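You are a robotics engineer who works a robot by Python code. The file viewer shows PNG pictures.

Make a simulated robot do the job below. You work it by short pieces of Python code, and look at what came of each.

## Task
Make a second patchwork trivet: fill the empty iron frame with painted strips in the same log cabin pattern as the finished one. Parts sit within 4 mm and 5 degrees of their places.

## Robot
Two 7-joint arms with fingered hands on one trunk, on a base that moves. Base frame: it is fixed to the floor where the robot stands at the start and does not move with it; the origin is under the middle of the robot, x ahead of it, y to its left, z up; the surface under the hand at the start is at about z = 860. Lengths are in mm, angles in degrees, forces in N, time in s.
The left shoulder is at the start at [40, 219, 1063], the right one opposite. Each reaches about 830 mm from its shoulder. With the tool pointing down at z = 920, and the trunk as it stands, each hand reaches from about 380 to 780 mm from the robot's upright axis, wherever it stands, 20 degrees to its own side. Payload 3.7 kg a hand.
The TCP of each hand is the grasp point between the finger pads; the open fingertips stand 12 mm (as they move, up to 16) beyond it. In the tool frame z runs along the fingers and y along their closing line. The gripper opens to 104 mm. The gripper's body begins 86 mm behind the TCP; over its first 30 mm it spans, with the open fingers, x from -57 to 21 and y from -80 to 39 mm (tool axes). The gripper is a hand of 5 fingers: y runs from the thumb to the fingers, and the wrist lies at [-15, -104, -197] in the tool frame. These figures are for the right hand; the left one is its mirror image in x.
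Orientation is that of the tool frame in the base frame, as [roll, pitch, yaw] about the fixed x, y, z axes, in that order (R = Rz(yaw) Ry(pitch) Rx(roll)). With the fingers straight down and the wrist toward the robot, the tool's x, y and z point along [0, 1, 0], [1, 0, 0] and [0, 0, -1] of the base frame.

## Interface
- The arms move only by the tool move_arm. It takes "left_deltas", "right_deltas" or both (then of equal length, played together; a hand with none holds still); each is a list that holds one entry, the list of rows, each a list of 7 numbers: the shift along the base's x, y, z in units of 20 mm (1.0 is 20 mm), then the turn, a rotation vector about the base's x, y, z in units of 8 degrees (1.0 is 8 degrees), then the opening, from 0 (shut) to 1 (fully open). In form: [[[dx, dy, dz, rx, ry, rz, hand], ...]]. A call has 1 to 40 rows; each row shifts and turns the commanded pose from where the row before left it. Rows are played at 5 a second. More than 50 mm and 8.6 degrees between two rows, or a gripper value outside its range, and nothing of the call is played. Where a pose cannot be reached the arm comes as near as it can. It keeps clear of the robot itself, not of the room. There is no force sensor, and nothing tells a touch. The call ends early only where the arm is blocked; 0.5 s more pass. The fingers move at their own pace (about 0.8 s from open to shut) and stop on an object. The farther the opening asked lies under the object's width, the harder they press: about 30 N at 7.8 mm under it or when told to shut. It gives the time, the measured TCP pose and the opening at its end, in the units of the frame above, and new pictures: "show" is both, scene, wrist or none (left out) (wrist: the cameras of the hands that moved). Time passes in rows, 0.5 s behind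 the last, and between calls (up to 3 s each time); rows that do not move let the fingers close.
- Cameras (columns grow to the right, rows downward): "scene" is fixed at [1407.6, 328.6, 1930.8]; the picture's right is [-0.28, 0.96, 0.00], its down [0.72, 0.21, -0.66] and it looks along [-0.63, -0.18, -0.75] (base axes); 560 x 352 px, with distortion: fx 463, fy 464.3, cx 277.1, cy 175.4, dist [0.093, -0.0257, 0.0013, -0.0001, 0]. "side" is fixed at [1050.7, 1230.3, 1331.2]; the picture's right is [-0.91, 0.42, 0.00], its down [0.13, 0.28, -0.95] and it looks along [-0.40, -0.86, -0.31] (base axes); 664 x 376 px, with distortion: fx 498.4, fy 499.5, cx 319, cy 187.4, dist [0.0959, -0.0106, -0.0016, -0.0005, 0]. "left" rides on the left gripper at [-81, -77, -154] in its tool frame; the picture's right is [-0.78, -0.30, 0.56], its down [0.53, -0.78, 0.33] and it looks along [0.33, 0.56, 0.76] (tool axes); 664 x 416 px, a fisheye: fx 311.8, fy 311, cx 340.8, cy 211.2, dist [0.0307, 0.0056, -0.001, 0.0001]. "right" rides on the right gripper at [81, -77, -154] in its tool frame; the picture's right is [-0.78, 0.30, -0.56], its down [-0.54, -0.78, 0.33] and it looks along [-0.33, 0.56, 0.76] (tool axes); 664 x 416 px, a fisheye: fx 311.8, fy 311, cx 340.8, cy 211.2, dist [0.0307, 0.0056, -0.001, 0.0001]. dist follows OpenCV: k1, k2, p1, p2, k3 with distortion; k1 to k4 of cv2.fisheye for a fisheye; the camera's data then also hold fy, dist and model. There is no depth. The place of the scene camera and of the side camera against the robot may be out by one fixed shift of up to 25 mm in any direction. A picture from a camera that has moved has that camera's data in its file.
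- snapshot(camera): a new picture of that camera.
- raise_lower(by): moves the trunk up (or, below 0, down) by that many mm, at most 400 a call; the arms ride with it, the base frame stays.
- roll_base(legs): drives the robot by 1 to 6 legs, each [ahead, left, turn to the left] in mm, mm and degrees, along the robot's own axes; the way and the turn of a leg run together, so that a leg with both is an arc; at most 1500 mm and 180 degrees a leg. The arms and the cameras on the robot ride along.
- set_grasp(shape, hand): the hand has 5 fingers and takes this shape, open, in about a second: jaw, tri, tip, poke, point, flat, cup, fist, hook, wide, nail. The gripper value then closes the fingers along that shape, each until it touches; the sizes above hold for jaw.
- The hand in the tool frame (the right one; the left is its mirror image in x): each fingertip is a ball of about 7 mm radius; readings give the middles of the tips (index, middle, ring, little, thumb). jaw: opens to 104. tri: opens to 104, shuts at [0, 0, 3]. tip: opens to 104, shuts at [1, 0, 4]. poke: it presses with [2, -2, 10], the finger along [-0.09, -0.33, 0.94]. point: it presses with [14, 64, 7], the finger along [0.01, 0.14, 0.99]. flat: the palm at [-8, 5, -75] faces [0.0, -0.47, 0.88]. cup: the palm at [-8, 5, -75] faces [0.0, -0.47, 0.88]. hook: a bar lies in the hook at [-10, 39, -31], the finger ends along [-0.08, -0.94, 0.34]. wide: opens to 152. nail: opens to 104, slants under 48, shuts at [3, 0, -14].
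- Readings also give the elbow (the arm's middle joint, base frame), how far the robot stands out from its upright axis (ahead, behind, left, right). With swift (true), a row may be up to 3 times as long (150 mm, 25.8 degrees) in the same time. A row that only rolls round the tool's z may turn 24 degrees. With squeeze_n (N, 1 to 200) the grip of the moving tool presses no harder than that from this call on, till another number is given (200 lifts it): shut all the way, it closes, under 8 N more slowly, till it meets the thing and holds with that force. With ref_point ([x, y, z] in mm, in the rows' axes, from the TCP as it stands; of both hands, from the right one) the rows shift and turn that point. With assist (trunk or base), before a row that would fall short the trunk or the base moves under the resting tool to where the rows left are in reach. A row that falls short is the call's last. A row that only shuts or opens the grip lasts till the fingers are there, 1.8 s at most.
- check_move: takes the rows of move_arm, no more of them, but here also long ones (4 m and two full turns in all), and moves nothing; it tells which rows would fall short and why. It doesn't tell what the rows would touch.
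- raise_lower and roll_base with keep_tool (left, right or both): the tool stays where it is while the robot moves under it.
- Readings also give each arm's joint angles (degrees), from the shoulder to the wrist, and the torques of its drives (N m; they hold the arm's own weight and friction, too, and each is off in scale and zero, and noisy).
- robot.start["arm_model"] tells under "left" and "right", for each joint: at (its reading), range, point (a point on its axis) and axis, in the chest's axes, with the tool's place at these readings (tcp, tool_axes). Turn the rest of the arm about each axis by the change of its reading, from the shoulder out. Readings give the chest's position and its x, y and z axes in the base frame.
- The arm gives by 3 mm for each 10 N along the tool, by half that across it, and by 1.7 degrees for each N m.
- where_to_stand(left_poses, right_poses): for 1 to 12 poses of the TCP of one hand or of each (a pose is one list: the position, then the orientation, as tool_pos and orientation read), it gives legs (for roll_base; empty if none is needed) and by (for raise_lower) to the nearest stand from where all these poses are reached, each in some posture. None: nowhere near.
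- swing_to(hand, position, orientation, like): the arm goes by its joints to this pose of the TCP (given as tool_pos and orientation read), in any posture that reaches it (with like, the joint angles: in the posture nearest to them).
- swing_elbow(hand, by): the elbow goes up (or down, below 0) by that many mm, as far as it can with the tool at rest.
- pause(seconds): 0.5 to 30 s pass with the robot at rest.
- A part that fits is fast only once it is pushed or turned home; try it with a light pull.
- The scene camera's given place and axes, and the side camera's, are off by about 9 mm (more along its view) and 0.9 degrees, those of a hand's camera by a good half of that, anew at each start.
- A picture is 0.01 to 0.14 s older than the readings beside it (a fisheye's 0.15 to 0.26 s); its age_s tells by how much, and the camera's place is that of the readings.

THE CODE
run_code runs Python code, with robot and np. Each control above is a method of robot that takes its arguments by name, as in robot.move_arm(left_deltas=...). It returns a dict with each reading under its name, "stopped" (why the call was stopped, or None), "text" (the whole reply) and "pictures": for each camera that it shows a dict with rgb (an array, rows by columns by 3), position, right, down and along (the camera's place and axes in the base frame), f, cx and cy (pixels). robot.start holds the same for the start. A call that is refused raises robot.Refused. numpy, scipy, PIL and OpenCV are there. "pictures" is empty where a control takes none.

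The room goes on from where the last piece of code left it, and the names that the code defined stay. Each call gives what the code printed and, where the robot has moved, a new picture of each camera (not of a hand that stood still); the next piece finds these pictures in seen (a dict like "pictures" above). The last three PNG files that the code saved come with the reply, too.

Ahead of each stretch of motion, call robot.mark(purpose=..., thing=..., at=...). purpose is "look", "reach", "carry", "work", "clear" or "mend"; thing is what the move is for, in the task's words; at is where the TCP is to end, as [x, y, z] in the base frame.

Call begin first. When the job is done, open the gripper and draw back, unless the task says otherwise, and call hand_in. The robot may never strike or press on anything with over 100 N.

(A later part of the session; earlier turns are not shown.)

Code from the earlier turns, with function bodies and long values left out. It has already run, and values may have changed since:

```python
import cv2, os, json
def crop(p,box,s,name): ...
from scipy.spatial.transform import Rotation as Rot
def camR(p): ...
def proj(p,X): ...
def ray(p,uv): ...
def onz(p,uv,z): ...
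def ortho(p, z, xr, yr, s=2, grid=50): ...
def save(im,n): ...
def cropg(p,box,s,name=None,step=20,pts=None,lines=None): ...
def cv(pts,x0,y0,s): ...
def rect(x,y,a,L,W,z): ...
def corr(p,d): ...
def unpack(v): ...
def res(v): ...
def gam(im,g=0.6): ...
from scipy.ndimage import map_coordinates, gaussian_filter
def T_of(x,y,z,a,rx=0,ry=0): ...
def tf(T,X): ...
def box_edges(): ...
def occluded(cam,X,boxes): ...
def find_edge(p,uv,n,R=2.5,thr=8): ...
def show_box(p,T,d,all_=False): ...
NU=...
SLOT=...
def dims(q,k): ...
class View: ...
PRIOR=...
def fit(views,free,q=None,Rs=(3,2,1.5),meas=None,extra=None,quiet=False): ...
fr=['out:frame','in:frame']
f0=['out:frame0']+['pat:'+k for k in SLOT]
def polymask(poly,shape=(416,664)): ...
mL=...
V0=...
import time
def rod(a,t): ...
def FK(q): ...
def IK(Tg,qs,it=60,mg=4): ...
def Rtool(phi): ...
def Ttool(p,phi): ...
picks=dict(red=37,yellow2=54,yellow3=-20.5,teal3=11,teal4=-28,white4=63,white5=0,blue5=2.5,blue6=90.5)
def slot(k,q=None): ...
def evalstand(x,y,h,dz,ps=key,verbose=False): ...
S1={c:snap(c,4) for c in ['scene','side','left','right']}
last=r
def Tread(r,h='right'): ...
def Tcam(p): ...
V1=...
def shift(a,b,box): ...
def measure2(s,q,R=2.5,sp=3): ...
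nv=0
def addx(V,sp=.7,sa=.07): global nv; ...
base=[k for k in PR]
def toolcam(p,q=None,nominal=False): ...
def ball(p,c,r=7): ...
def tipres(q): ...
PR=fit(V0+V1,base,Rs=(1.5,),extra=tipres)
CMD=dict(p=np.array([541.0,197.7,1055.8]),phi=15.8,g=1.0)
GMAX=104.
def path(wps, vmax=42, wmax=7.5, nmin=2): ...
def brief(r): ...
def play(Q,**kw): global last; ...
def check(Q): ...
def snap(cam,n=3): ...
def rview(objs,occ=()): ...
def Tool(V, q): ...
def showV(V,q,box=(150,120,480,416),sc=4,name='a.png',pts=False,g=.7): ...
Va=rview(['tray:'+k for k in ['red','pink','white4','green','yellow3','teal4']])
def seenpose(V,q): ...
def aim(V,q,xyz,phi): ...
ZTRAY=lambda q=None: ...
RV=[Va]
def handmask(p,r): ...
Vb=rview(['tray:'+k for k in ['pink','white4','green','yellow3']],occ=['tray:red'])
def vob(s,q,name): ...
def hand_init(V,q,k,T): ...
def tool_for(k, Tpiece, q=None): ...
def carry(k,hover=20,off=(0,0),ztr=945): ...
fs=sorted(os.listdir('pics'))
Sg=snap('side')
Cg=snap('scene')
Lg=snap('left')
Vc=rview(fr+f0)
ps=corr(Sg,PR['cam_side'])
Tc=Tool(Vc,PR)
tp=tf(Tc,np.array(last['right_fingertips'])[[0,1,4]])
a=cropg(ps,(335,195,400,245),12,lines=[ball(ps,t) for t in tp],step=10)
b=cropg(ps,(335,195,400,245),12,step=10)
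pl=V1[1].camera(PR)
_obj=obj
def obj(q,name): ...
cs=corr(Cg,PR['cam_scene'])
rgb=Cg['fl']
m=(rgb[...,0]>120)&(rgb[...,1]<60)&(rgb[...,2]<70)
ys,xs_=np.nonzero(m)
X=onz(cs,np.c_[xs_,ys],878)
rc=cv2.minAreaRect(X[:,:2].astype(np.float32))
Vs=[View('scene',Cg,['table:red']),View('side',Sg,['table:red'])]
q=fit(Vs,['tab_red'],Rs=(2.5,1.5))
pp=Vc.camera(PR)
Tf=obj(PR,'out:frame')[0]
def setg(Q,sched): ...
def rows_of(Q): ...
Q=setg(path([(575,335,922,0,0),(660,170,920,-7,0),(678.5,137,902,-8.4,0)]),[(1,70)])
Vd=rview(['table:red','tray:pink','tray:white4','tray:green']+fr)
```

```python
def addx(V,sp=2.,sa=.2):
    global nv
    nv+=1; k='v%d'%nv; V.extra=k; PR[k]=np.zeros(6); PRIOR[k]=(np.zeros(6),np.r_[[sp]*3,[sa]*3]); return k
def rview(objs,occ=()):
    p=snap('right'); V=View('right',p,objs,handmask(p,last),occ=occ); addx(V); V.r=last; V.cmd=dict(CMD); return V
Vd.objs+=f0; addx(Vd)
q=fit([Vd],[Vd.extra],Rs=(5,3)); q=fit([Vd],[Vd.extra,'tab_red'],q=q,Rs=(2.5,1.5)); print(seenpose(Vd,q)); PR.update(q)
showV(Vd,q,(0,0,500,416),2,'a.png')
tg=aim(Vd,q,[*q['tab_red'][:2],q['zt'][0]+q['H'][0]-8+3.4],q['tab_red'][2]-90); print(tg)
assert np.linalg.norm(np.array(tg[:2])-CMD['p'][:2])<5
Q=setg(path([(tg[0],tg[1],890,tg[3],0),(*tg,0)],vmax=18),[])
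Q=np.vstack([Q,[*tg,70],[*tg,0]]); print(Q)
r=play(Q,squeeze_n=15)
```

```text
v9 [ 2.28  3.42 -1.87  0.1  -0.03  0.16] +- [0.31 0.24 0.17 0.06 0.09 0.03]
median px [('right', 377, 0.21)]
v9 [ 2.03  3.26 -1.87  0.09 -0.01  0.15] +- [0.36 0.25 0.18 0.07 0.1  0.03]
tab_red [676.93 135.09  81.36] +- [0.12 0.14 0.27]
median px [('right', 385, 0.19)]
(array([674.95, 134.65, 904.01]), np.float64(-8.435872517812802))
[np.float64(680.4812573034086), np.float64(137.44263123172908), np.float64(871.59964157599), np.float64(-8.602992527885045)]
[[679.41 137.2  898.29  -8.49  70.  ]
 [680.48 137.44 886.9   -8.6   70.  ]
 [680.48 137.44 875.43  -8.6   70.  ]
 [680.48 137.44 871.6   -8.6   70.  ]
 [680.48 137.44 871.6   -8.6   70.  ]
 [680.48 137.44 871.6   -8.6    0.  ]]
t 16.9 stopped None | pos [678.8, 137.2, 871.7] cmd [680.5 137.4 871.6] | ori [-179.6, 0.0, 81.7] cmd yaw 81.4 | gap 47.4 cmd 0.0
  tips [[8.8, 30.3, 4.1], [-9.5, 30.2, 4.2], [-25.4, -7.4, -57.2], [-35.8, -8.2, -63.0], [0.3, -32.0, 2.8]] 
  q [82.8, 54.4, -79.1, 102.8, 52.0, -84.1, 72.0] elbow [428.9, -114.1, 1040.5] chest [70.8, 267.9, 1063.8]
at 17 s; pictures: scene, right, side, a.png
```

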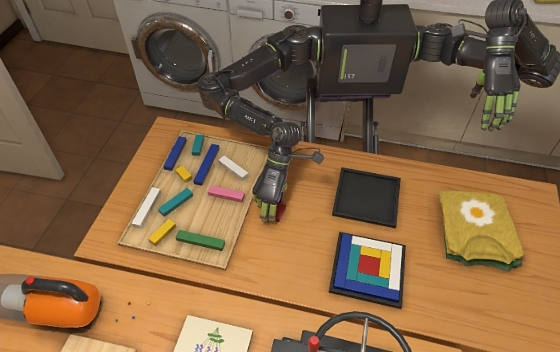

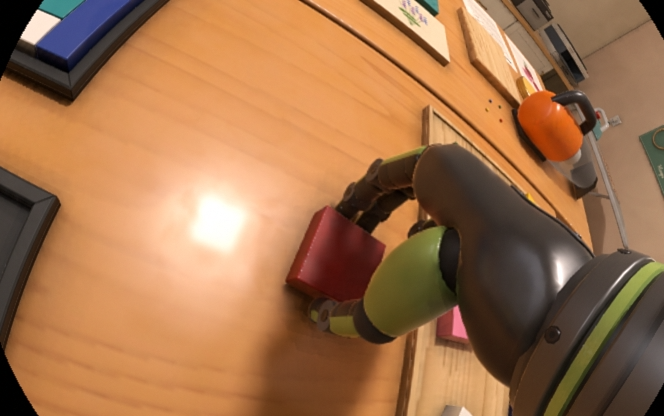

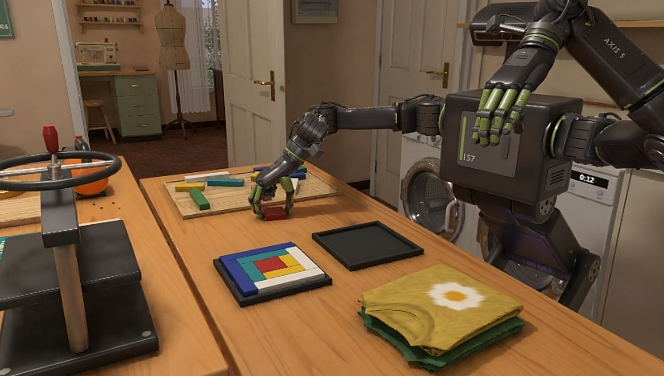

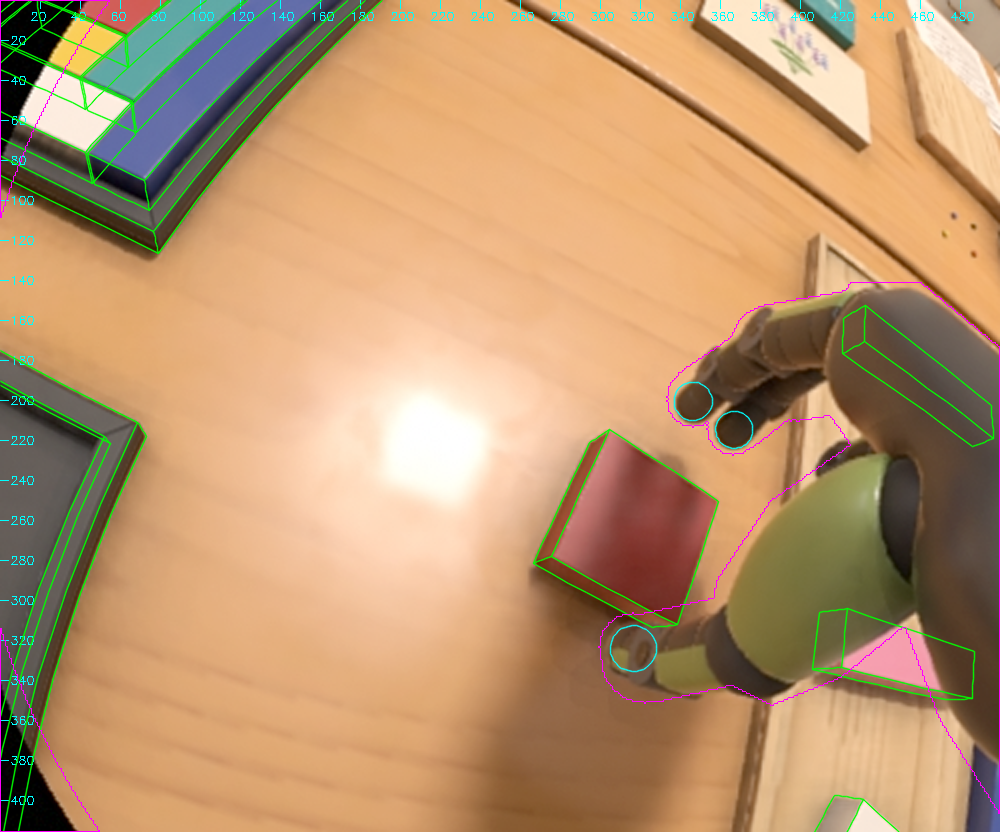

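```python
def heldview(V,k,occ=()):
    Vh=View('right',V.p,['hand:'+k],V.mask); Vh.extra=V.extra; Vh.r=V.r; Vh.cmd=V.cmd; return Vh
Ve=rview(['tray:pink','tray:white4']+fr+f0,occ=['table:red']); PR[Ve.extra]=PR[Vd.extra].copy()
q=fit([Ve],[Ve.extra],Rs=(4,2.5,1.5)); PR.update(q); print(seenpose(Ve,q))
hand_init(Ve,PR,'red',obj(PR,'table:red')[0]); print(PR['hand_red'])
Vh=heldview(Ve,'red'); q=fit([Vh],['hand_red'],Rs=(4,2.5,1.5)); PR.update(q); showV(Vh,q,(250,170,420,350),5,pts=True)
Sg=snap('side'); ps=corr(Sg,PR['cam_side']); tp=tf(Tool(Ve,PR),np.array(last['right_fingertips'])[[0,1,4]]); ps['rgb']=gam(ps['rgb'],.6)
save(np.hstack([cropg(ps,(243,185,303,230),12,lines=[ball(ps,t) for t in tp]+show_box(ps,*Vh.ob(q,'hand:red')),step=10),cropg(ps,(243,185,303,230),12,step=10)]),'b.png')
```

```text
v10 [ 2.55  1.79 -2.49  0.09 -0.07  0.08] +- [0.38 0.27 0.13 0.09 0.1  0.04]
median px [('right', 150, 0.26)]
(array([677.39, 135.74, 873.57]), np.float64(-8.331933375208626))
[-0.7   0.38  4.64 -0.31 -0.21  0.16]
hand_red [-0.58  1.56  4.67  0.12  0.78 -0.17] +- [0.2  0.26 0.52 0.25 0.43 0.34]
median px [('right', 70, 0.09)]
at 17 s; pictures: a.png, b.png
```

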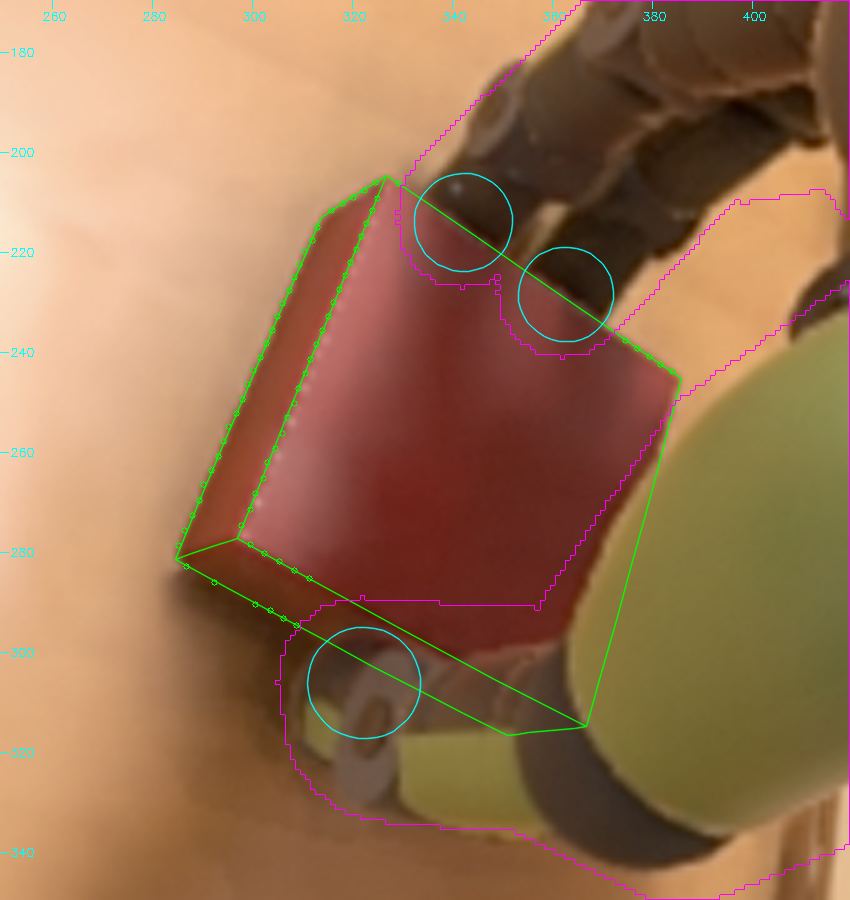

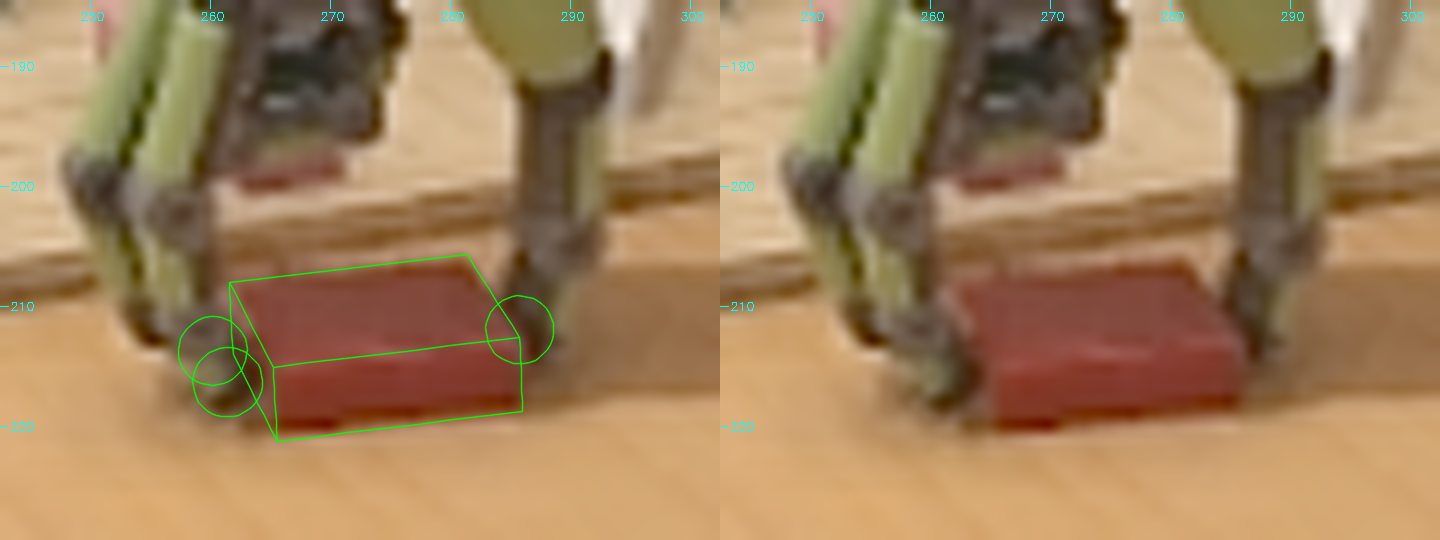

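```python
BIAS=np.array([1.5,3.5,-1.0])
def carry(k,hover=18,off=(0,0),ztr=925,vmax=40):
    p,phi=tool_for(k,slot(k)); g=CMD['g']*GMAX; s=CMD['p']; e=p+[off[0],off[1],hover]+BIAS
    d=e-s; d[2]=0; L=np.linalg.norm(d); u=d/L; a0=CMD['phi']
    Q=path([(s[0],s[1],s[2]+20,a0,g),(*(s+u*45)[:2],ztr-4,a0+(phi-a0)*.1,g),(*(s+d/2)[:2],ztr,a0+(phi-a0)*.5,g),(*(e-u*45)[:2],max(ztr-6,e[2]+4),a0+(phi-a0)*.93,g),(*e,phi,g)],vmax=vmax)
    return setg(Q,[]),p
Q,p=carry('red',ztr=912,vmax=36); print(Q)
robot.mark(purpose='carry',thing='red centre square',at=[float(x) for x in p.round()])
r=play(Q)
Vf=rview(fr+f0,occ=['hand:red']); PR[Vf.extra]=PR[Vc.extra].copy()
q=fit([Vf],[Vf.extra],Rs=(4,2.5,1.5)); PR.update(q); print(seenpose(Vf,q))
Vh=heldview(Vf,'red'); q=fit([Vh],['hand_red'],Rs=(4,2.5,1.5)); showV(Vh,q,(250,170,420,350),5,pts=True)
```

```text
[[680.48 137.44 879.3   -8.6    0.  ]
 [677.11 144.07 898.76  -8.45   0.  ]
 [662.33 173.15 907.43  -7.72   0.  ]
 [647.04 203.24 910.13  -6.5    0.  ]
 [631.71 233.4  911.58  -4.89   0.  ]
 [616.37 263.59 911.97  -3.26   0.  ]
 [601.04 293.76 910.67  -1.44   0.  ]
 [585.75 323.85 907.94   0.26   0.  ]
 [570.54 353.78 903.63   1.2    0.  ]
 [560.38 373.76 898.11   1.55   0.  ]
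 [557.04 380.34 895.9    1.59   0.  ]]
t 20.2 stopped None | pos [555.4, 380.6, 896.3] cmd [557.  380.3 895.9] | ori [-179.8, 0.2, 91.8] cmd yaw 91.6 | gap 44.6 cmd 0.0
  tips [[8.8, 30.3, 4.1], [-9.6, 30.2, 3.5], [-25.7, -5.1, -64.9], [-36.5, -5.5, -69.9], [-0.5, -31.2, 3.8]] 
  q [87.2, 18.4, -81.1, 103.5, 52.0, -102.1, 92.0] elbow [484.3, 72.3, 1049.9] chest [70.8, 268.5, 1063.2]
v11 [ 4.03  2.53 -1.48 -0.24  0.15  0.11] +- [0.24 0.16 0.11 0.03 0.05 0.03]
median px [('right', 570, 0.21)]
(array([554.1 , 376.76, 897.99]), np.float64(1.376266236216867))
hand_red [-0.6   1.14  5.09  1.1   1.08  0.2 ] +- [0.19 0.23 0.45 0.2  0.47 0.34]
median px [('right', 72, 0.2)]
at 20 s; pictures: scene, right, side, a.png
```

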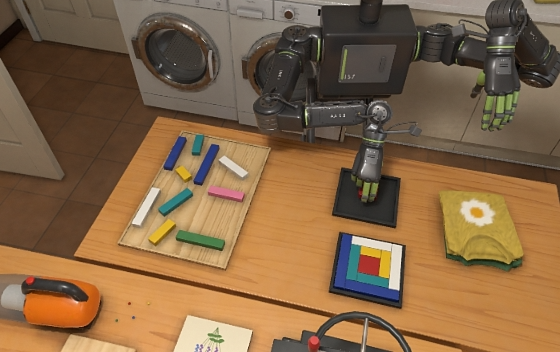

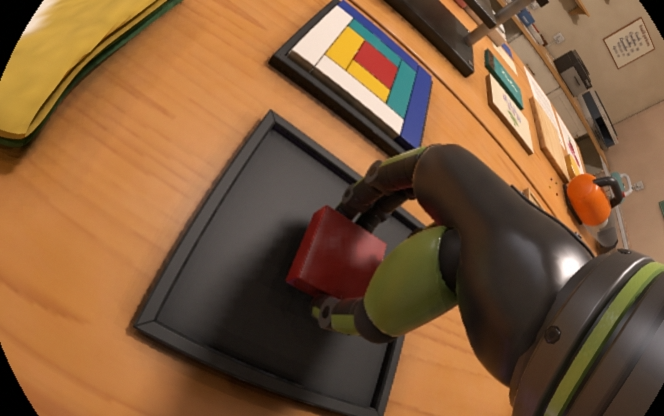

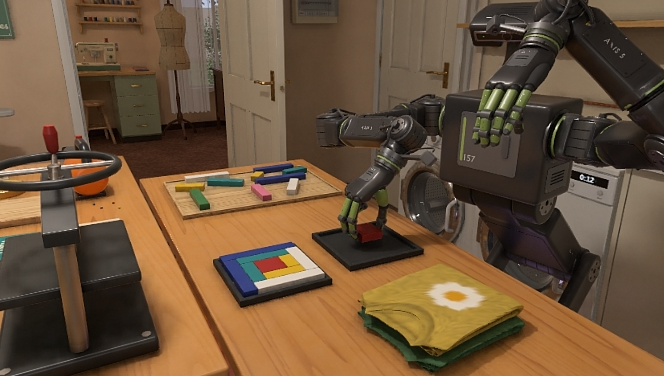

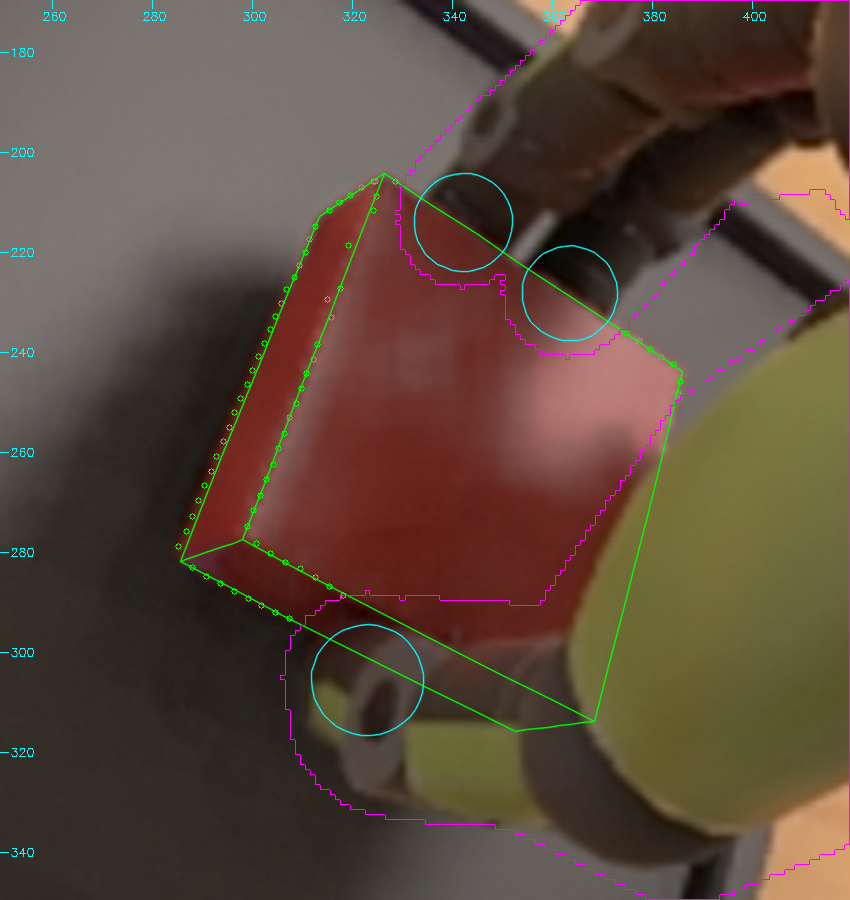

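```python
PR.update(q)
for V in (Va,Vb,Vc): PRIOR[V.extra]=(np.zeros(6),np.r_[[2.]*3,[.2]*3])
for V in V0[2:]+V1: PRIOR[V.extra]=(np.zeros(6),np.r_[[1.5]*3,[.15]*3])
Vf.occ=[]; mk=np.zeros((416,664),np.uint8); cv2.fillPoly(mk,[cv2.convexHull(np.concatenate(show_box(Vf.camera(PR),*Vf.ob(PR,'hand:red'))).astype(np.int32))],1); Vf.mask=Vf.mask|(cv2.dilate(mk,np.ones((7,7)))>0)
ALL=V0+V1+[Va,Vc,Vd,Vf]
free=[k for k in base]+[V.extra for V in (Va,Vc,Vd,Vf)]+['tab_red']
t=time.time(); q=fit(ALL,free,Rs=(1.7,),extra=tipres); print(time.time()-t); print(tipres(q))
for V in (Va,Vc,Vd,Vf): print(seenpose(V,q)[0]-V.cmd['p'],seenpose(V,q)[1]-V.cmd['phi'])
```

```text
cam_scene [19.09 11.24 -0.98 -0.83  0.41  0.5 ] +- [2.81 1.85 3.38 0.08 0.12 0.1 ]
cam_side [-0.84 11.62  2.39 -0.14 -0.37 -0.19] +- [2.79 1.19 3.43 0.04 0.13 0.06]
cam_left [ 1.06 -1.08 11.57 -0.5  -0.1  -0.25] +- [1.54 1.3  1.47 0.13 0.13 0.14]
cam_right [-1.32  2.95 -2.93 -0.84  0.05 -0.32] +- [0.52 0.63 0.98 0.1  0.09 0.12]
red [732.09   8.24  36.67] +- [0.98 0.96 0.28]
yellow2 [ 626.15 -156.9    54.42] +- [1.07 1.19 0.5 ]
yellow3 [ 830.49 -131.14  159.41] +- [1.31 1.27 0.24]
teal3 [ 503.05 -161.47   11.43] +- [1.03 1.2  0.28]
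teal4 [ 727.34 -137.77  151.46] +- [1.15 1.19 0.19]
white4 [563.67 -24.09  63.32] +- [0.84 0.95 0.19]
white5 [ 765.56 -207.7     0.51] +- [1.33 1.36 0.26]
blue5 [ 554.   -214.71    2.58] +- [1.13 1.31 0.21]
blue6 [ 570.61 -105.53    0.67] +- [0.96 1.08 0.2 ]
pink [662.76 -11.31  90.47] +- [0.9  0.95 0.19]
green [826.83 -24.36  90.63] +- [1.18 1.11 0.27]
frame [554.97 378.37   1.65] +- [0.85 0.92 0.14]
frame0 [782.69 414.68   2.  ] +- [1.11 1.09 0.13]
zt [861.02] +- [0.99]
tfl [7.98] +- [0.36]
H [16.03] +- [0.13]
U [25.74] +- [0.07]
g [0.85] +- [0.05]
FO [173.49] +- [0.47]
FI [158.33] +- [0.49]
FH [12.45] +- [0.22]
FF [5.27] +- [0.22]
v1 [-0.33 -0.31 -1.01  0.02  0.    0.01] +- [1.19 1.16 1.16 0.11 0.12 0.11]
v2 [ 0.87  1.49  0.84  0.14 -0.07  0.04] +- [1.06 1.05 0.92 0.09 0.09 0.08]
v3 [-2.47 -2.57  0.71 -0.14 -0.02 -0.15] +- [0.74 0.76 0.76 0.08 0.09 0.07]
v4 [ 0.48  0.15  1.42 -0.07 -0.02 -0.04] +- [1.22 1.17 1.17 0.11 0.12 0.11]
v5 [-0.45 -1.05  0.03  0.01 -0.11  0.11] +- [0.83 0.91 0.85 0.11 0.1  0.09]
v7 [-0.34  1.79  0.69 -0.16  0.14 -0.03] +- [0.9  0.86 0.79 0.08 0.09 0.08]
v9 [ 0.35  1.99 -1.01  0.13  0.07  0.07] +- [0.77 0.77 0.78 0.1  0.13 0.08]
v11 [ 1.89  0.99 -0.42 -0.22  0.07  0.05] +- [0.91 0.86 0.79 0.08 0.09 0.08]
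tab_red [678.39 135.97  81.4 ] +- [0.83 0.85 0.29]
median px [('scene', 693, 0.14), ('side', 746, 0.14), ('left', 754, 0.13), ('right', 705, 0.15), ('right', 808, 0.2), ('left', 571, 0.2), ('right', 304, 0.19), ('right', 572, 0.25), ('right', 385, 0.19), ('right', 569, 0.21)]
45.0959587097168
[-0.09  1.05  1.44  0.68  0.12  0.15 -0.63 -0.16  0.06 -0.02 -0.03 -0.74 -0.24 -0.59  0.37  0.9 ]
[-1.   -0.38 -0.27] 0.07855283809719538
[-0.58 -1.58  0.24] -0.06805745226111792
[-2.19 -1.01  0.99] 0.01957812299267303
[-1.88 -1.22  0.46] -0.1270663776145915
at 20 s; pictures: none, as the robot has not moved
```

```python
PR.update(q); BIAS=np.array([1.5,1.3,-.4])
def rim(V,q,pr=True):
    # offsets of the rim's top edges from the model, in the frame's axes
    pp=V.camera(q); Tf=obj(q,'out:frame')[0]; cam=tf(np.linalg.inv(Tf),pp['position']); out={}
    for nm,fn,cs_ in [('far',lambda s,t:[s,t,0],cam[0]),('near',lambda s,t:[-s,t,0],-cam[0]),('+y',lambda s,t:[t,s,0],cam[1]),('-y',lambda s,t:[t,-s,0],-cam[1])]:
        ss=np.arange(74,92,.25); res_=[]
        for t0 in(-70,-35,0,35):
            ts=np.arange(t0,t0+35,2.); X=np.array([[fn(s,t) for s in ss] for t in ts]); uv=proj(pp,tf(Tf,X.reshape(-1,3))).reshape(len(ts),len(ss),2)
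            ii=np.round(uv).astype(int); ok=((ii>2)&(ii<[661,413])).all((1,2)); ii=ii.clip(0,[663,415]); ok&=~V.mask[ii[...,1],ii[...,0]].any(1)
            if ok.sum()<6: continue
            pf=map_coordinates(pp['fl'].mean(2),[uv[ok][...,1],uv[ok][...,0]],order=3).mean(0); g=np.gradient(gaussian_filter(pf,1))
            a=(ss>76.5)&(ss<82); b=(ss>84)&(ss<89.5)
            res_.append('t%d in %.2f out %.2f'%(t0+17,ss[a][np.argmax(g[a])],ss[b][np.argmax(np.abs(g[b]))]))
        print(nm,'cam %.0f'%cs_,res_)
rim(Vf,PR)
PRIOR['hand_red'][0][2]=4.7
q=fit([Vh],['hand_red'],Rs=(2,1.5)); PR.update(q)
Tp=slot('red'); p,phi=tool_for('red',Tp); tg=aim(Vf,PR,p-[0,0,.6],phi); print(p,phi,tg,CMD)
```

```text
far cam -80 ['t17 in 79.25 out 86.50', 't52 in 79.25 out 86.50']
near cam 80 ['t-18 in 80.25 out 88.25', 't17 in 78.25 out 88.25', 't52 in 80.00 out 86.50']
+y cam 83 ['t-53 in 80.25 out 86.75', 't-18 in 80.25 out 86.75', 't17 in 80.25 out 86.75', 't52 in 80.25 out 86.75']
-y cam -83 ['t-53 in 79.50 out 86.75']
hand_red [-0.88  1.16  5.27  1.03  1.    0.24] +- [0.19 0.23 0.46 0.2  0.47 0.34]
median px [('right', 73, 0.21)]
[556.12 379.26 877.04] 0.6162380906107643 [np.float64(557.9984811507562), np.float64(380.4739608806708), np.float64(875.9806132950571), np.float64(0.7433044682253467)] {'p': array([557.04, 380.34, 895.9 ]), 'phi': 1.5850564767299318, 'g': 0.0}
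at 20 s; pictures: none, as the robot has not moved
```

```python
tg[3]=1.1
Q=setg(path([(tg[0],tg[1],886,tg[3],0),(*tg,0)],vmax=11),[]); print(Q)
r=play(Q)
def masked(V,q,names,d=7):
    mk=np.zeros(V.mask.shape,np.uint8)
    for n in names: cv2.fillPoly(mk,[cv2.convexHull(np.concatenate(show_box(V.camera(q),*V.ob(q,n))).astype(np.int32))],1)
    return V.mask|(cv2.dilate(mk,np.ones((d,d)))>0)
def inframe(T,q=None):
    q=q or PR; M=np.linalg.inv(T_of(*q['frame'][:2],q['zt'][0]+q['FF'][0]+q['H'][0],q['frame'][2]))@T
    return M
def report(k,T,q=None):
    q=q or PR; M=inframe(T,q); u,v,a=SLOT[k]; e=Rot.from_matrix(M[:3,:3]).as_euler('xyz',degrees=True); sym=90 if k=='red' else 180
    d=np.array([M[0,3]-u*q['U'][0],M[1,3]-v*q['U'][0],M[2,3],(e[2]-a+sym/2)%sym-sym/2,e[0],e[1]]); print('  %-8s off dx dy dz dyaw rx ry'%k,d); return d
PLACED=[]; FX=PR[Vf.extra].copy()
def frameview(k=None,Rs=(4,2.5,1.5),x0=None):
    # the hand camera's pose from the frames; the held part from its own edges
    global FX
    V=rview(fr+f0+['set:'+s for s in PLACED]); PR[V.extra]=(FX if x0 is None else x0).copy(); m0=V.mask
    if k: V.mask=masked(V,PR,['hand:'+k],9)
    q=fit([V],[V.extra],Rs=Rs,quiet=True); PR.update(q); FX=PR[V.extra].copy()
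    print('view',PR[V.extra],'seen-cmd',seenpose(V,q)[0]-V.cmd['p'],round(seenpose(V,q)[1]-V.cmd['phi'],2),'px',np.median(np.abs(V.res(q,True))).round(2))
    Vh=None
    if k:
        Vh=heldview(V,k); Vh.mask=m0; Vh.occ=['set:'+s for s in PLACED]
        q=fit([Vh],['hand_'+k],Rs=Rs); PR.update(q); report(k,Vh.ob(q,'hand:'+k)[0])
    return V,Vh
def both(V,Vh,box=(110,90,470,416),sc=3,name='a.png'):
    W=View('right',V.p,V.objs+(Vh.objs if Vh else []),Vh.mask if Vh else V.mask); W.objs=[o for o in W.objs if not o.startswith('pat')]; W.extra=V.extra; W.r=V.r; W.obs={**V.obs,**(Vh.obs if Vh else {})}
    return showV(W,PR,box,sc,name)
Vg,Vh=frameview('red'); both(Vg,Vh)
```

```text
[[557.39 380.39 893.43   1.41   0.  ]
 [558.   380.47 885.97   1.1    0.  ]
 [558.   380.47 878.48   1.1    0.  ]
 [558.   380.47 875.98   1.1    0.  ]]
t 21.5 stopped None | pos [556.1, 380.2, 877.5] cmd [558.  380.5 876. ] | ori [-179.9, 0.1, 91.2] cmd yaw 91.1 | gap 44.6 cmd 0.0
  tips [[8.8, 30.3, 4.1], [-9.6, 30.2, 3.5], [-25.3, -5.2, -66.1], [-36.5, -5.5, -69.9], [-0.5, -31.2, 3.8]] 
  q [86.4, 18.6, -83.3, 103.4, 50.8, -100.4, 93.6] elbow [485.4, 71.2, 1045.3] chest [71.1, 268.8, 1062.1]
view [ 1.87  0.37  0.83 -0.12 -0.07  0.11] seen-cmd [-1.66 -1.93  1.48] -0.17 px 0.22
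hand_red [-0.57  1.19  4.94  0.3   0.42  1.02] +- [0.2  0.25 0.49 0.22 0.49 0.38]
median px [('right', 67, 0.17)]
  red      off dx dy dz dyaw rx ry [ 0.21 -0.42  0.1  -0.41  0.76  0.91]
at 22 s; pictures: scene, right, side, a.png
```

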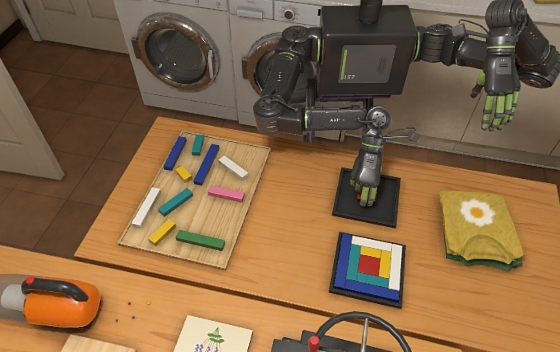

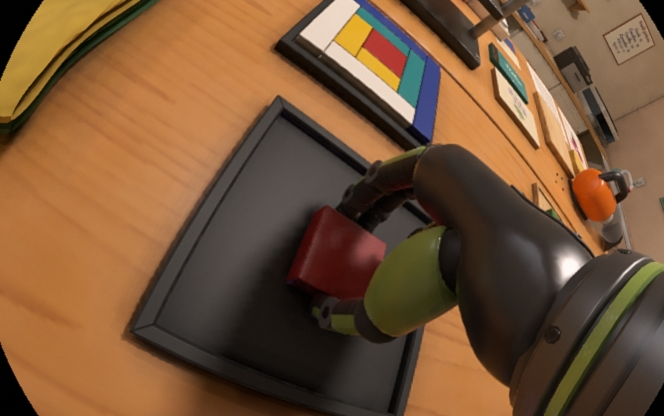

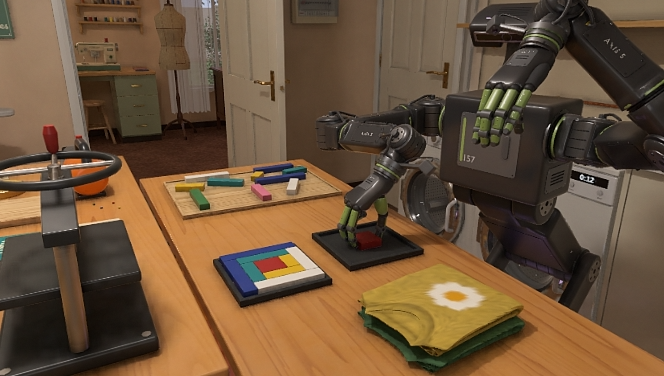

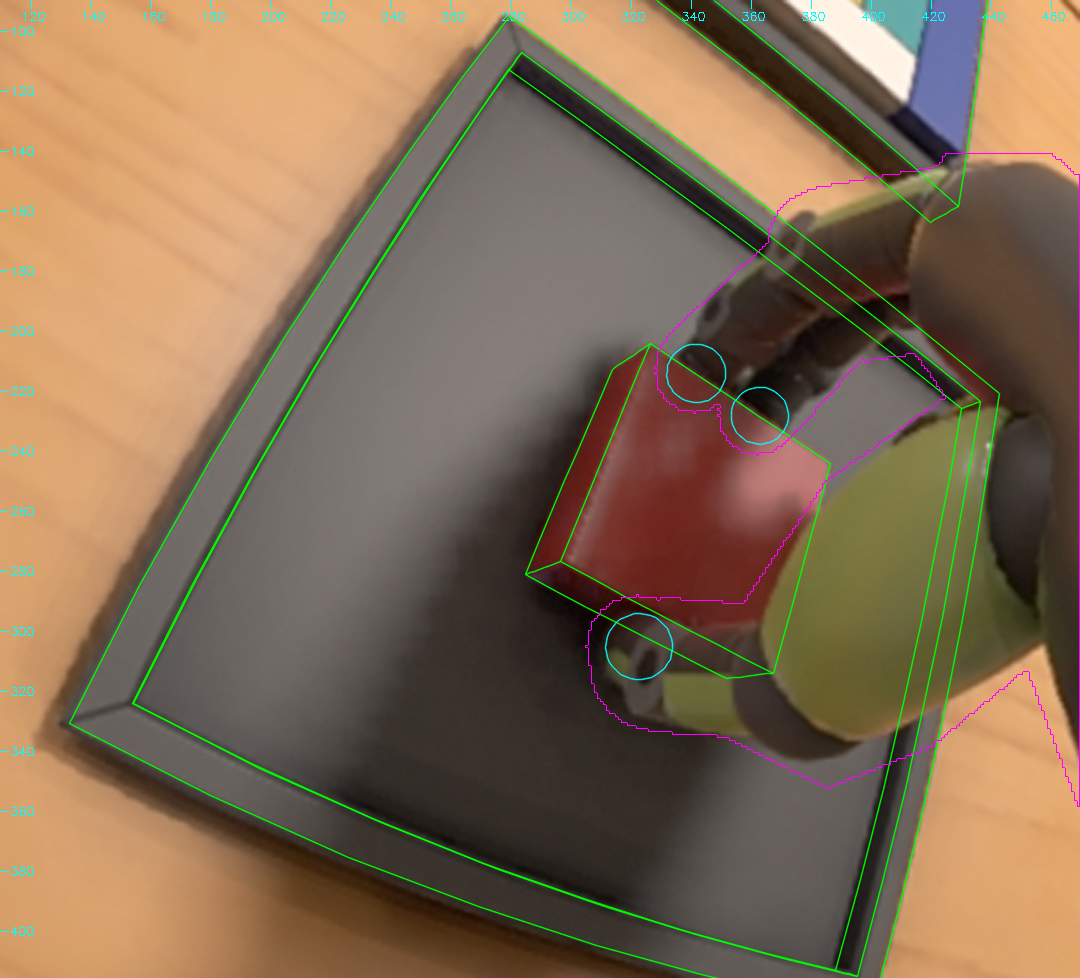

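```python
def release(k,g,up=34,dxy=(0,0)):
    T=Vh.ob(PR,'hand:'+k)[0]; PR['set_'+k]=np.array([T[0,3],T[1,3],np.degrees(np.arctan2(T[1,0],T[0,0]))])
    s=CMD['p']; a=CMD['phi']
    Q=np.vstack([[*s,a,g],setg(path([(s[0],s[1],s[2]+up*.6,a,0),(s[0]+dxy[0],s[1]+dxy[1],s[2]+up,a,0)],vmax=26),[(0,g)])])
    PLACED.append(k); return Q
Q=release('red',66,up=40,dxy=(0,-12)); print(Q)
robot.mark(purpose='clear',thing='red centre square',at=[float(x) for x in Q[-1,:3].round()])
r=play(Q)
def setview(ks=None):
    V,_=frameview(None)
    ks=ks or PLACED; q=fit([V],[V.extra]+['set_'+k for k in ks],Rs=(2.5,1.5),quiet=True); PR.update(q)
    for k in PLACED: report(k,obj(PR,'set:'+k)[0])
    return V
Vi=setview(); both(Vi,None)
robot.mark(purpose='reach',thing='short yellow strip',at=[626,-157,883])
r=robot.set_grasp(shape='tip',hand='right'); last=r; CMD['g']=1.0; brief(r)
```

```text
[[558.   380.47 875.98   1.1   66.  ]
 [558.   380.47 881.56   1.1   66.  ]
 [558.   380.47 898.31   1.1   66.  ]
 [558.   372.79 912.45   1.1   66.  ]
 [558.   368.47 915.98   1.1   66.  ]]
t 23.5 stopped None | pos [558.0, 369.1, 916.4] cmd [558.  368.5 916. ] | ori [-179.8, 0.1, 91.2] cmd yaw 91.1 | gap 67.2 cmd 66.0
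  tips [[8.8, 39.3, 4.5], [-9.4, 39.6, 4.4], [-25.8, -6.9, -54.5], [-36.0, -7.7, -62.5], [0.3, -40.6, 3.2]] 
  q [89.6, 20.2, -79.5, 104.6, 54.7, -103.6, 91.2] elbow [483.8, 65.1, 1060.0] chest [71.1, 268.8, 1062.1]
view [-1.   -0.56  2.62 -0.27  0.06 -0.  ] seen-cmd [ 0.49 -0.09 -2.09] -0.13 px 0.3
  red      off dx dy dz dyaw rx ry [-0.93 -0.42  0.   -0.45  0.    0.  ]
t 24.4 stopped None | pos [558.0, 369.2, 916.2] cmd [558.  368.5 916. ] | ori [-179.8, 0.1, 91.2] cmd yaw 91.1 | gap 94.8 cmd 104.0
  tips [[0.8, 56.4, 3.2], [-9.2, -4.2, -41.6], [-25.8, -6.9, -54.5], [-36.0, -7.7, -62.5], [-0.1, -58.6, 1.0]] 
  q [89.6, 20.2, -79.6, 104.6, 54.7, -103.6, 91.2] elbow [483.8, 65.1, 1060.0] chest [71.1, 268.8, 1062.1]
at 25 s; pictures: scene, right, side, a.png
```

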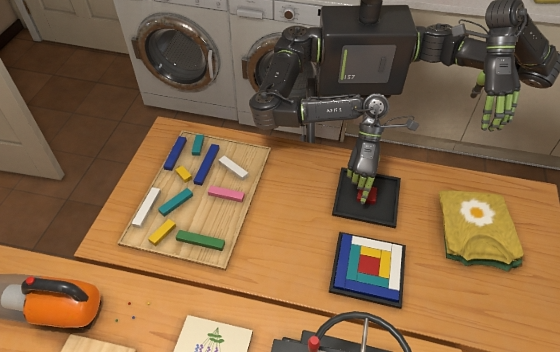

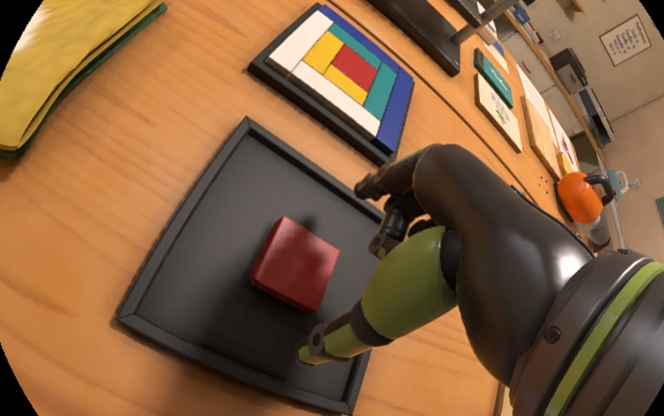

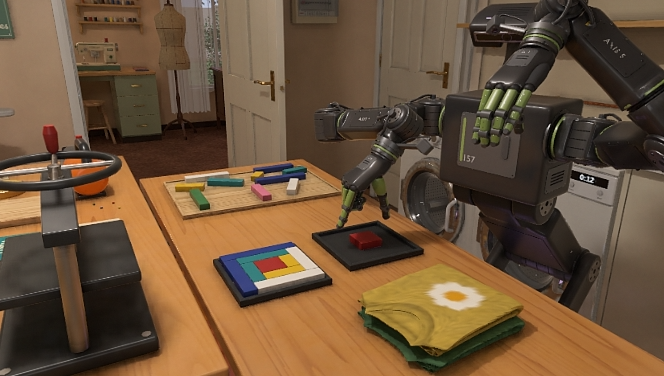

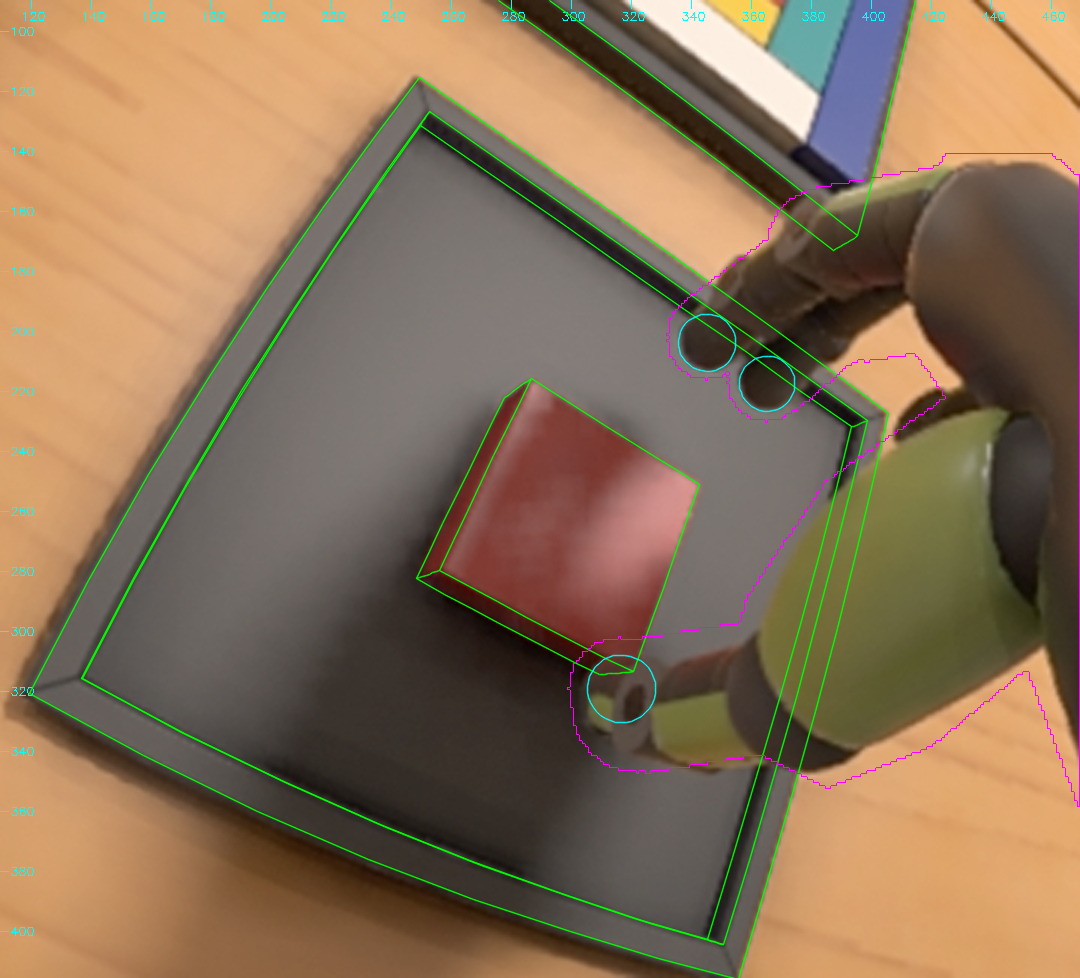

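```python
TB=np.array([1.0,.5,0])
def gripat(k,q=None,n=0,t=0,phi=None,depth=6,zb=3.5):
    q=q or PR; a=picks[k]; a0=q[k][2]; a=a+((a0-a+45)%90-45)
    if phi is not None: a=a+phi
    c,s=np.cos(np.radians(a)),np.sin(np.radians(a))
    return np.array([q[k][0]+t*c-n*s,q[k][1]+t*s+n*c,ZTRAY(q)-depth+zb]),a
def reach(k,g,hover=24,ztr=935,**kw):
    p,a=gripat(k,**kw); e=p+[0,0,hover]+TB; s=CMD['p']; a0=CMD['phi']; d=e-s; d[2]=0; u=d/np.linalg.norm(d)
    return setg(path([(*(s+u*60)[:2],max(s[2],ztr-6),a0+(a-a0)*.1,0),(*(s+d/2)[:2],ztr,a0+(a-a0)*.55,0),(*(e-u*40)[:2],ztr-10,a0+(a-a0)*.95,0),(*e,a,0)],vmax=46),[(2,g)]),p
Q,p=reach('yellow2',62,n=-2.5); print(Q); check(Q)
r=play(Q)
LEFT=[k for k in NU if k!='red']; TX=np.zeros(6)
def trayview(k,x0=None):
    V=rview(['tray:'+s for s in LEFT]); PR[V.extra]=(TX if x0 is None else x0).copy()
    q=fit([V],[V.extra],Rs=(5,3,2),quiet=True); old=PR[k].copy()
    q=fit([V],[V.extra,k],q=q,Rs=(2,1.5),quiet=True); PR.update(q)
    print('view',PR[V.extra],'seen-cmd',seenpose(V,q)[0]-V.cmd['p'],round(seenpose(V,q)[1]-V.cmd['phi'],2),'px',np.median(np.abs(V.res(q,True))).round(2),k,PR[k],PR[k]-old)
    return V
Vj=trayview('yellow2'); showV(Vj,PR,(110,90,500,416),3)
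def othercams():
    L=snap('left'); W=View('left',L,fr+f0+['set:'+s for s in PLACED],mL); addx(W); 
    q=fit([W],[W.extra],Rs=(4,2.5),quiet=True); q=fit([W],[W.extra]+['set_'+k for k in PLACED],q=q,Rs=(2.5,1.5),quiet=True)
    print('left camera',q[W.extra],np.median(np.abs(W.res(q,True))).round(2))
    for k in PLACED: report(k,obj(q,'set:'+k)[0],q)
    return W,q
W,q=othercams(); W.objs=fr+['set:'+s for s in PLACED]; W.draw(q,(495,85,664,265),5,'b.png',g=.7)
```

```text
[[ 559.32  358.68  919.03    1.87  104.  ]
 [ 563.36  328.87  926.5     4.52  104.  ]
 [ 569.42  283.99  930.51    9.08   62.  ]
 [ 575.52  238.95  932.52   14.43   62.  ]
 [ 581.61  193.89  933.88   20.02   62.  ]
 [ 587.71  148.82  934.71   25.51   62.  ]
 [ 593.8   103.74  935.     30.59   62.  ]
 [ 599.9    58.65  934.58   35.27   62.  ]
 [ 606.     13.58  933.48   39.81   62.  ]
 [ 612.09  -31.46  931.68   44.18   62.  ]
 [ 618.18  -76.47  928.99   48.32   62.  ]
 [ 624.24 -121.32  924.51   51.98   62.  ]
 [ 628.04 -149.36  912.3    53.93   62.  ]
 [ 629.19 -157.86  906.53   54.42   62.  ]]
every row is in reach
right fingertips at the last pose, as now bent (base frame): [[661.0, -113.0, 904.0], [634.0, -167.0, 954.0], [645.0, -179.0, 962.0], [653.0, -186.0, 969.0], [594.0, -207.0, 906.0]]
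t 30.4 stopped None | pos [629.7, -158.3, 908.0] cmd [ 629.2 -157.9  906.5] | ori [180.0, 0.4, 144.4] cmd yaw 144.4 | gap 62.8 cmd 62.0
  tips [[0.1, 38.0, 4.4], [-8.8, -3.4, -47.1], [-25.8, -6.9, -54.5], [-36.0, -7.7, -62.5], [-0.1, -38.7, 2.8]] 
  q [74.5, 86.6, -64.9, 70.3, 116.2, -77.3, -56.5] elbow [289.3, -226.7, 1061.1] chest [70.4, 267.0, 1062.7]
view [-0.3   0.93 -0.39  0.1  -0.09  0.09] seen-cmd [-0.78 -0.15  0.15] -0.07 px 0.23 yellow2 [ 626.04 -156.89   53.72] [-0.11  0.01 -0.7 ]
left camera [ 1.81 -1.36 -0.57  0.13  0.08  0.02] 0.22
  red      off dx dy dz dyaw rx ry [-0.7  -0.63  0.   -0.08  0.    0.  ]
at 30 s; pictures: scene, right, side, a.png, b.png
```

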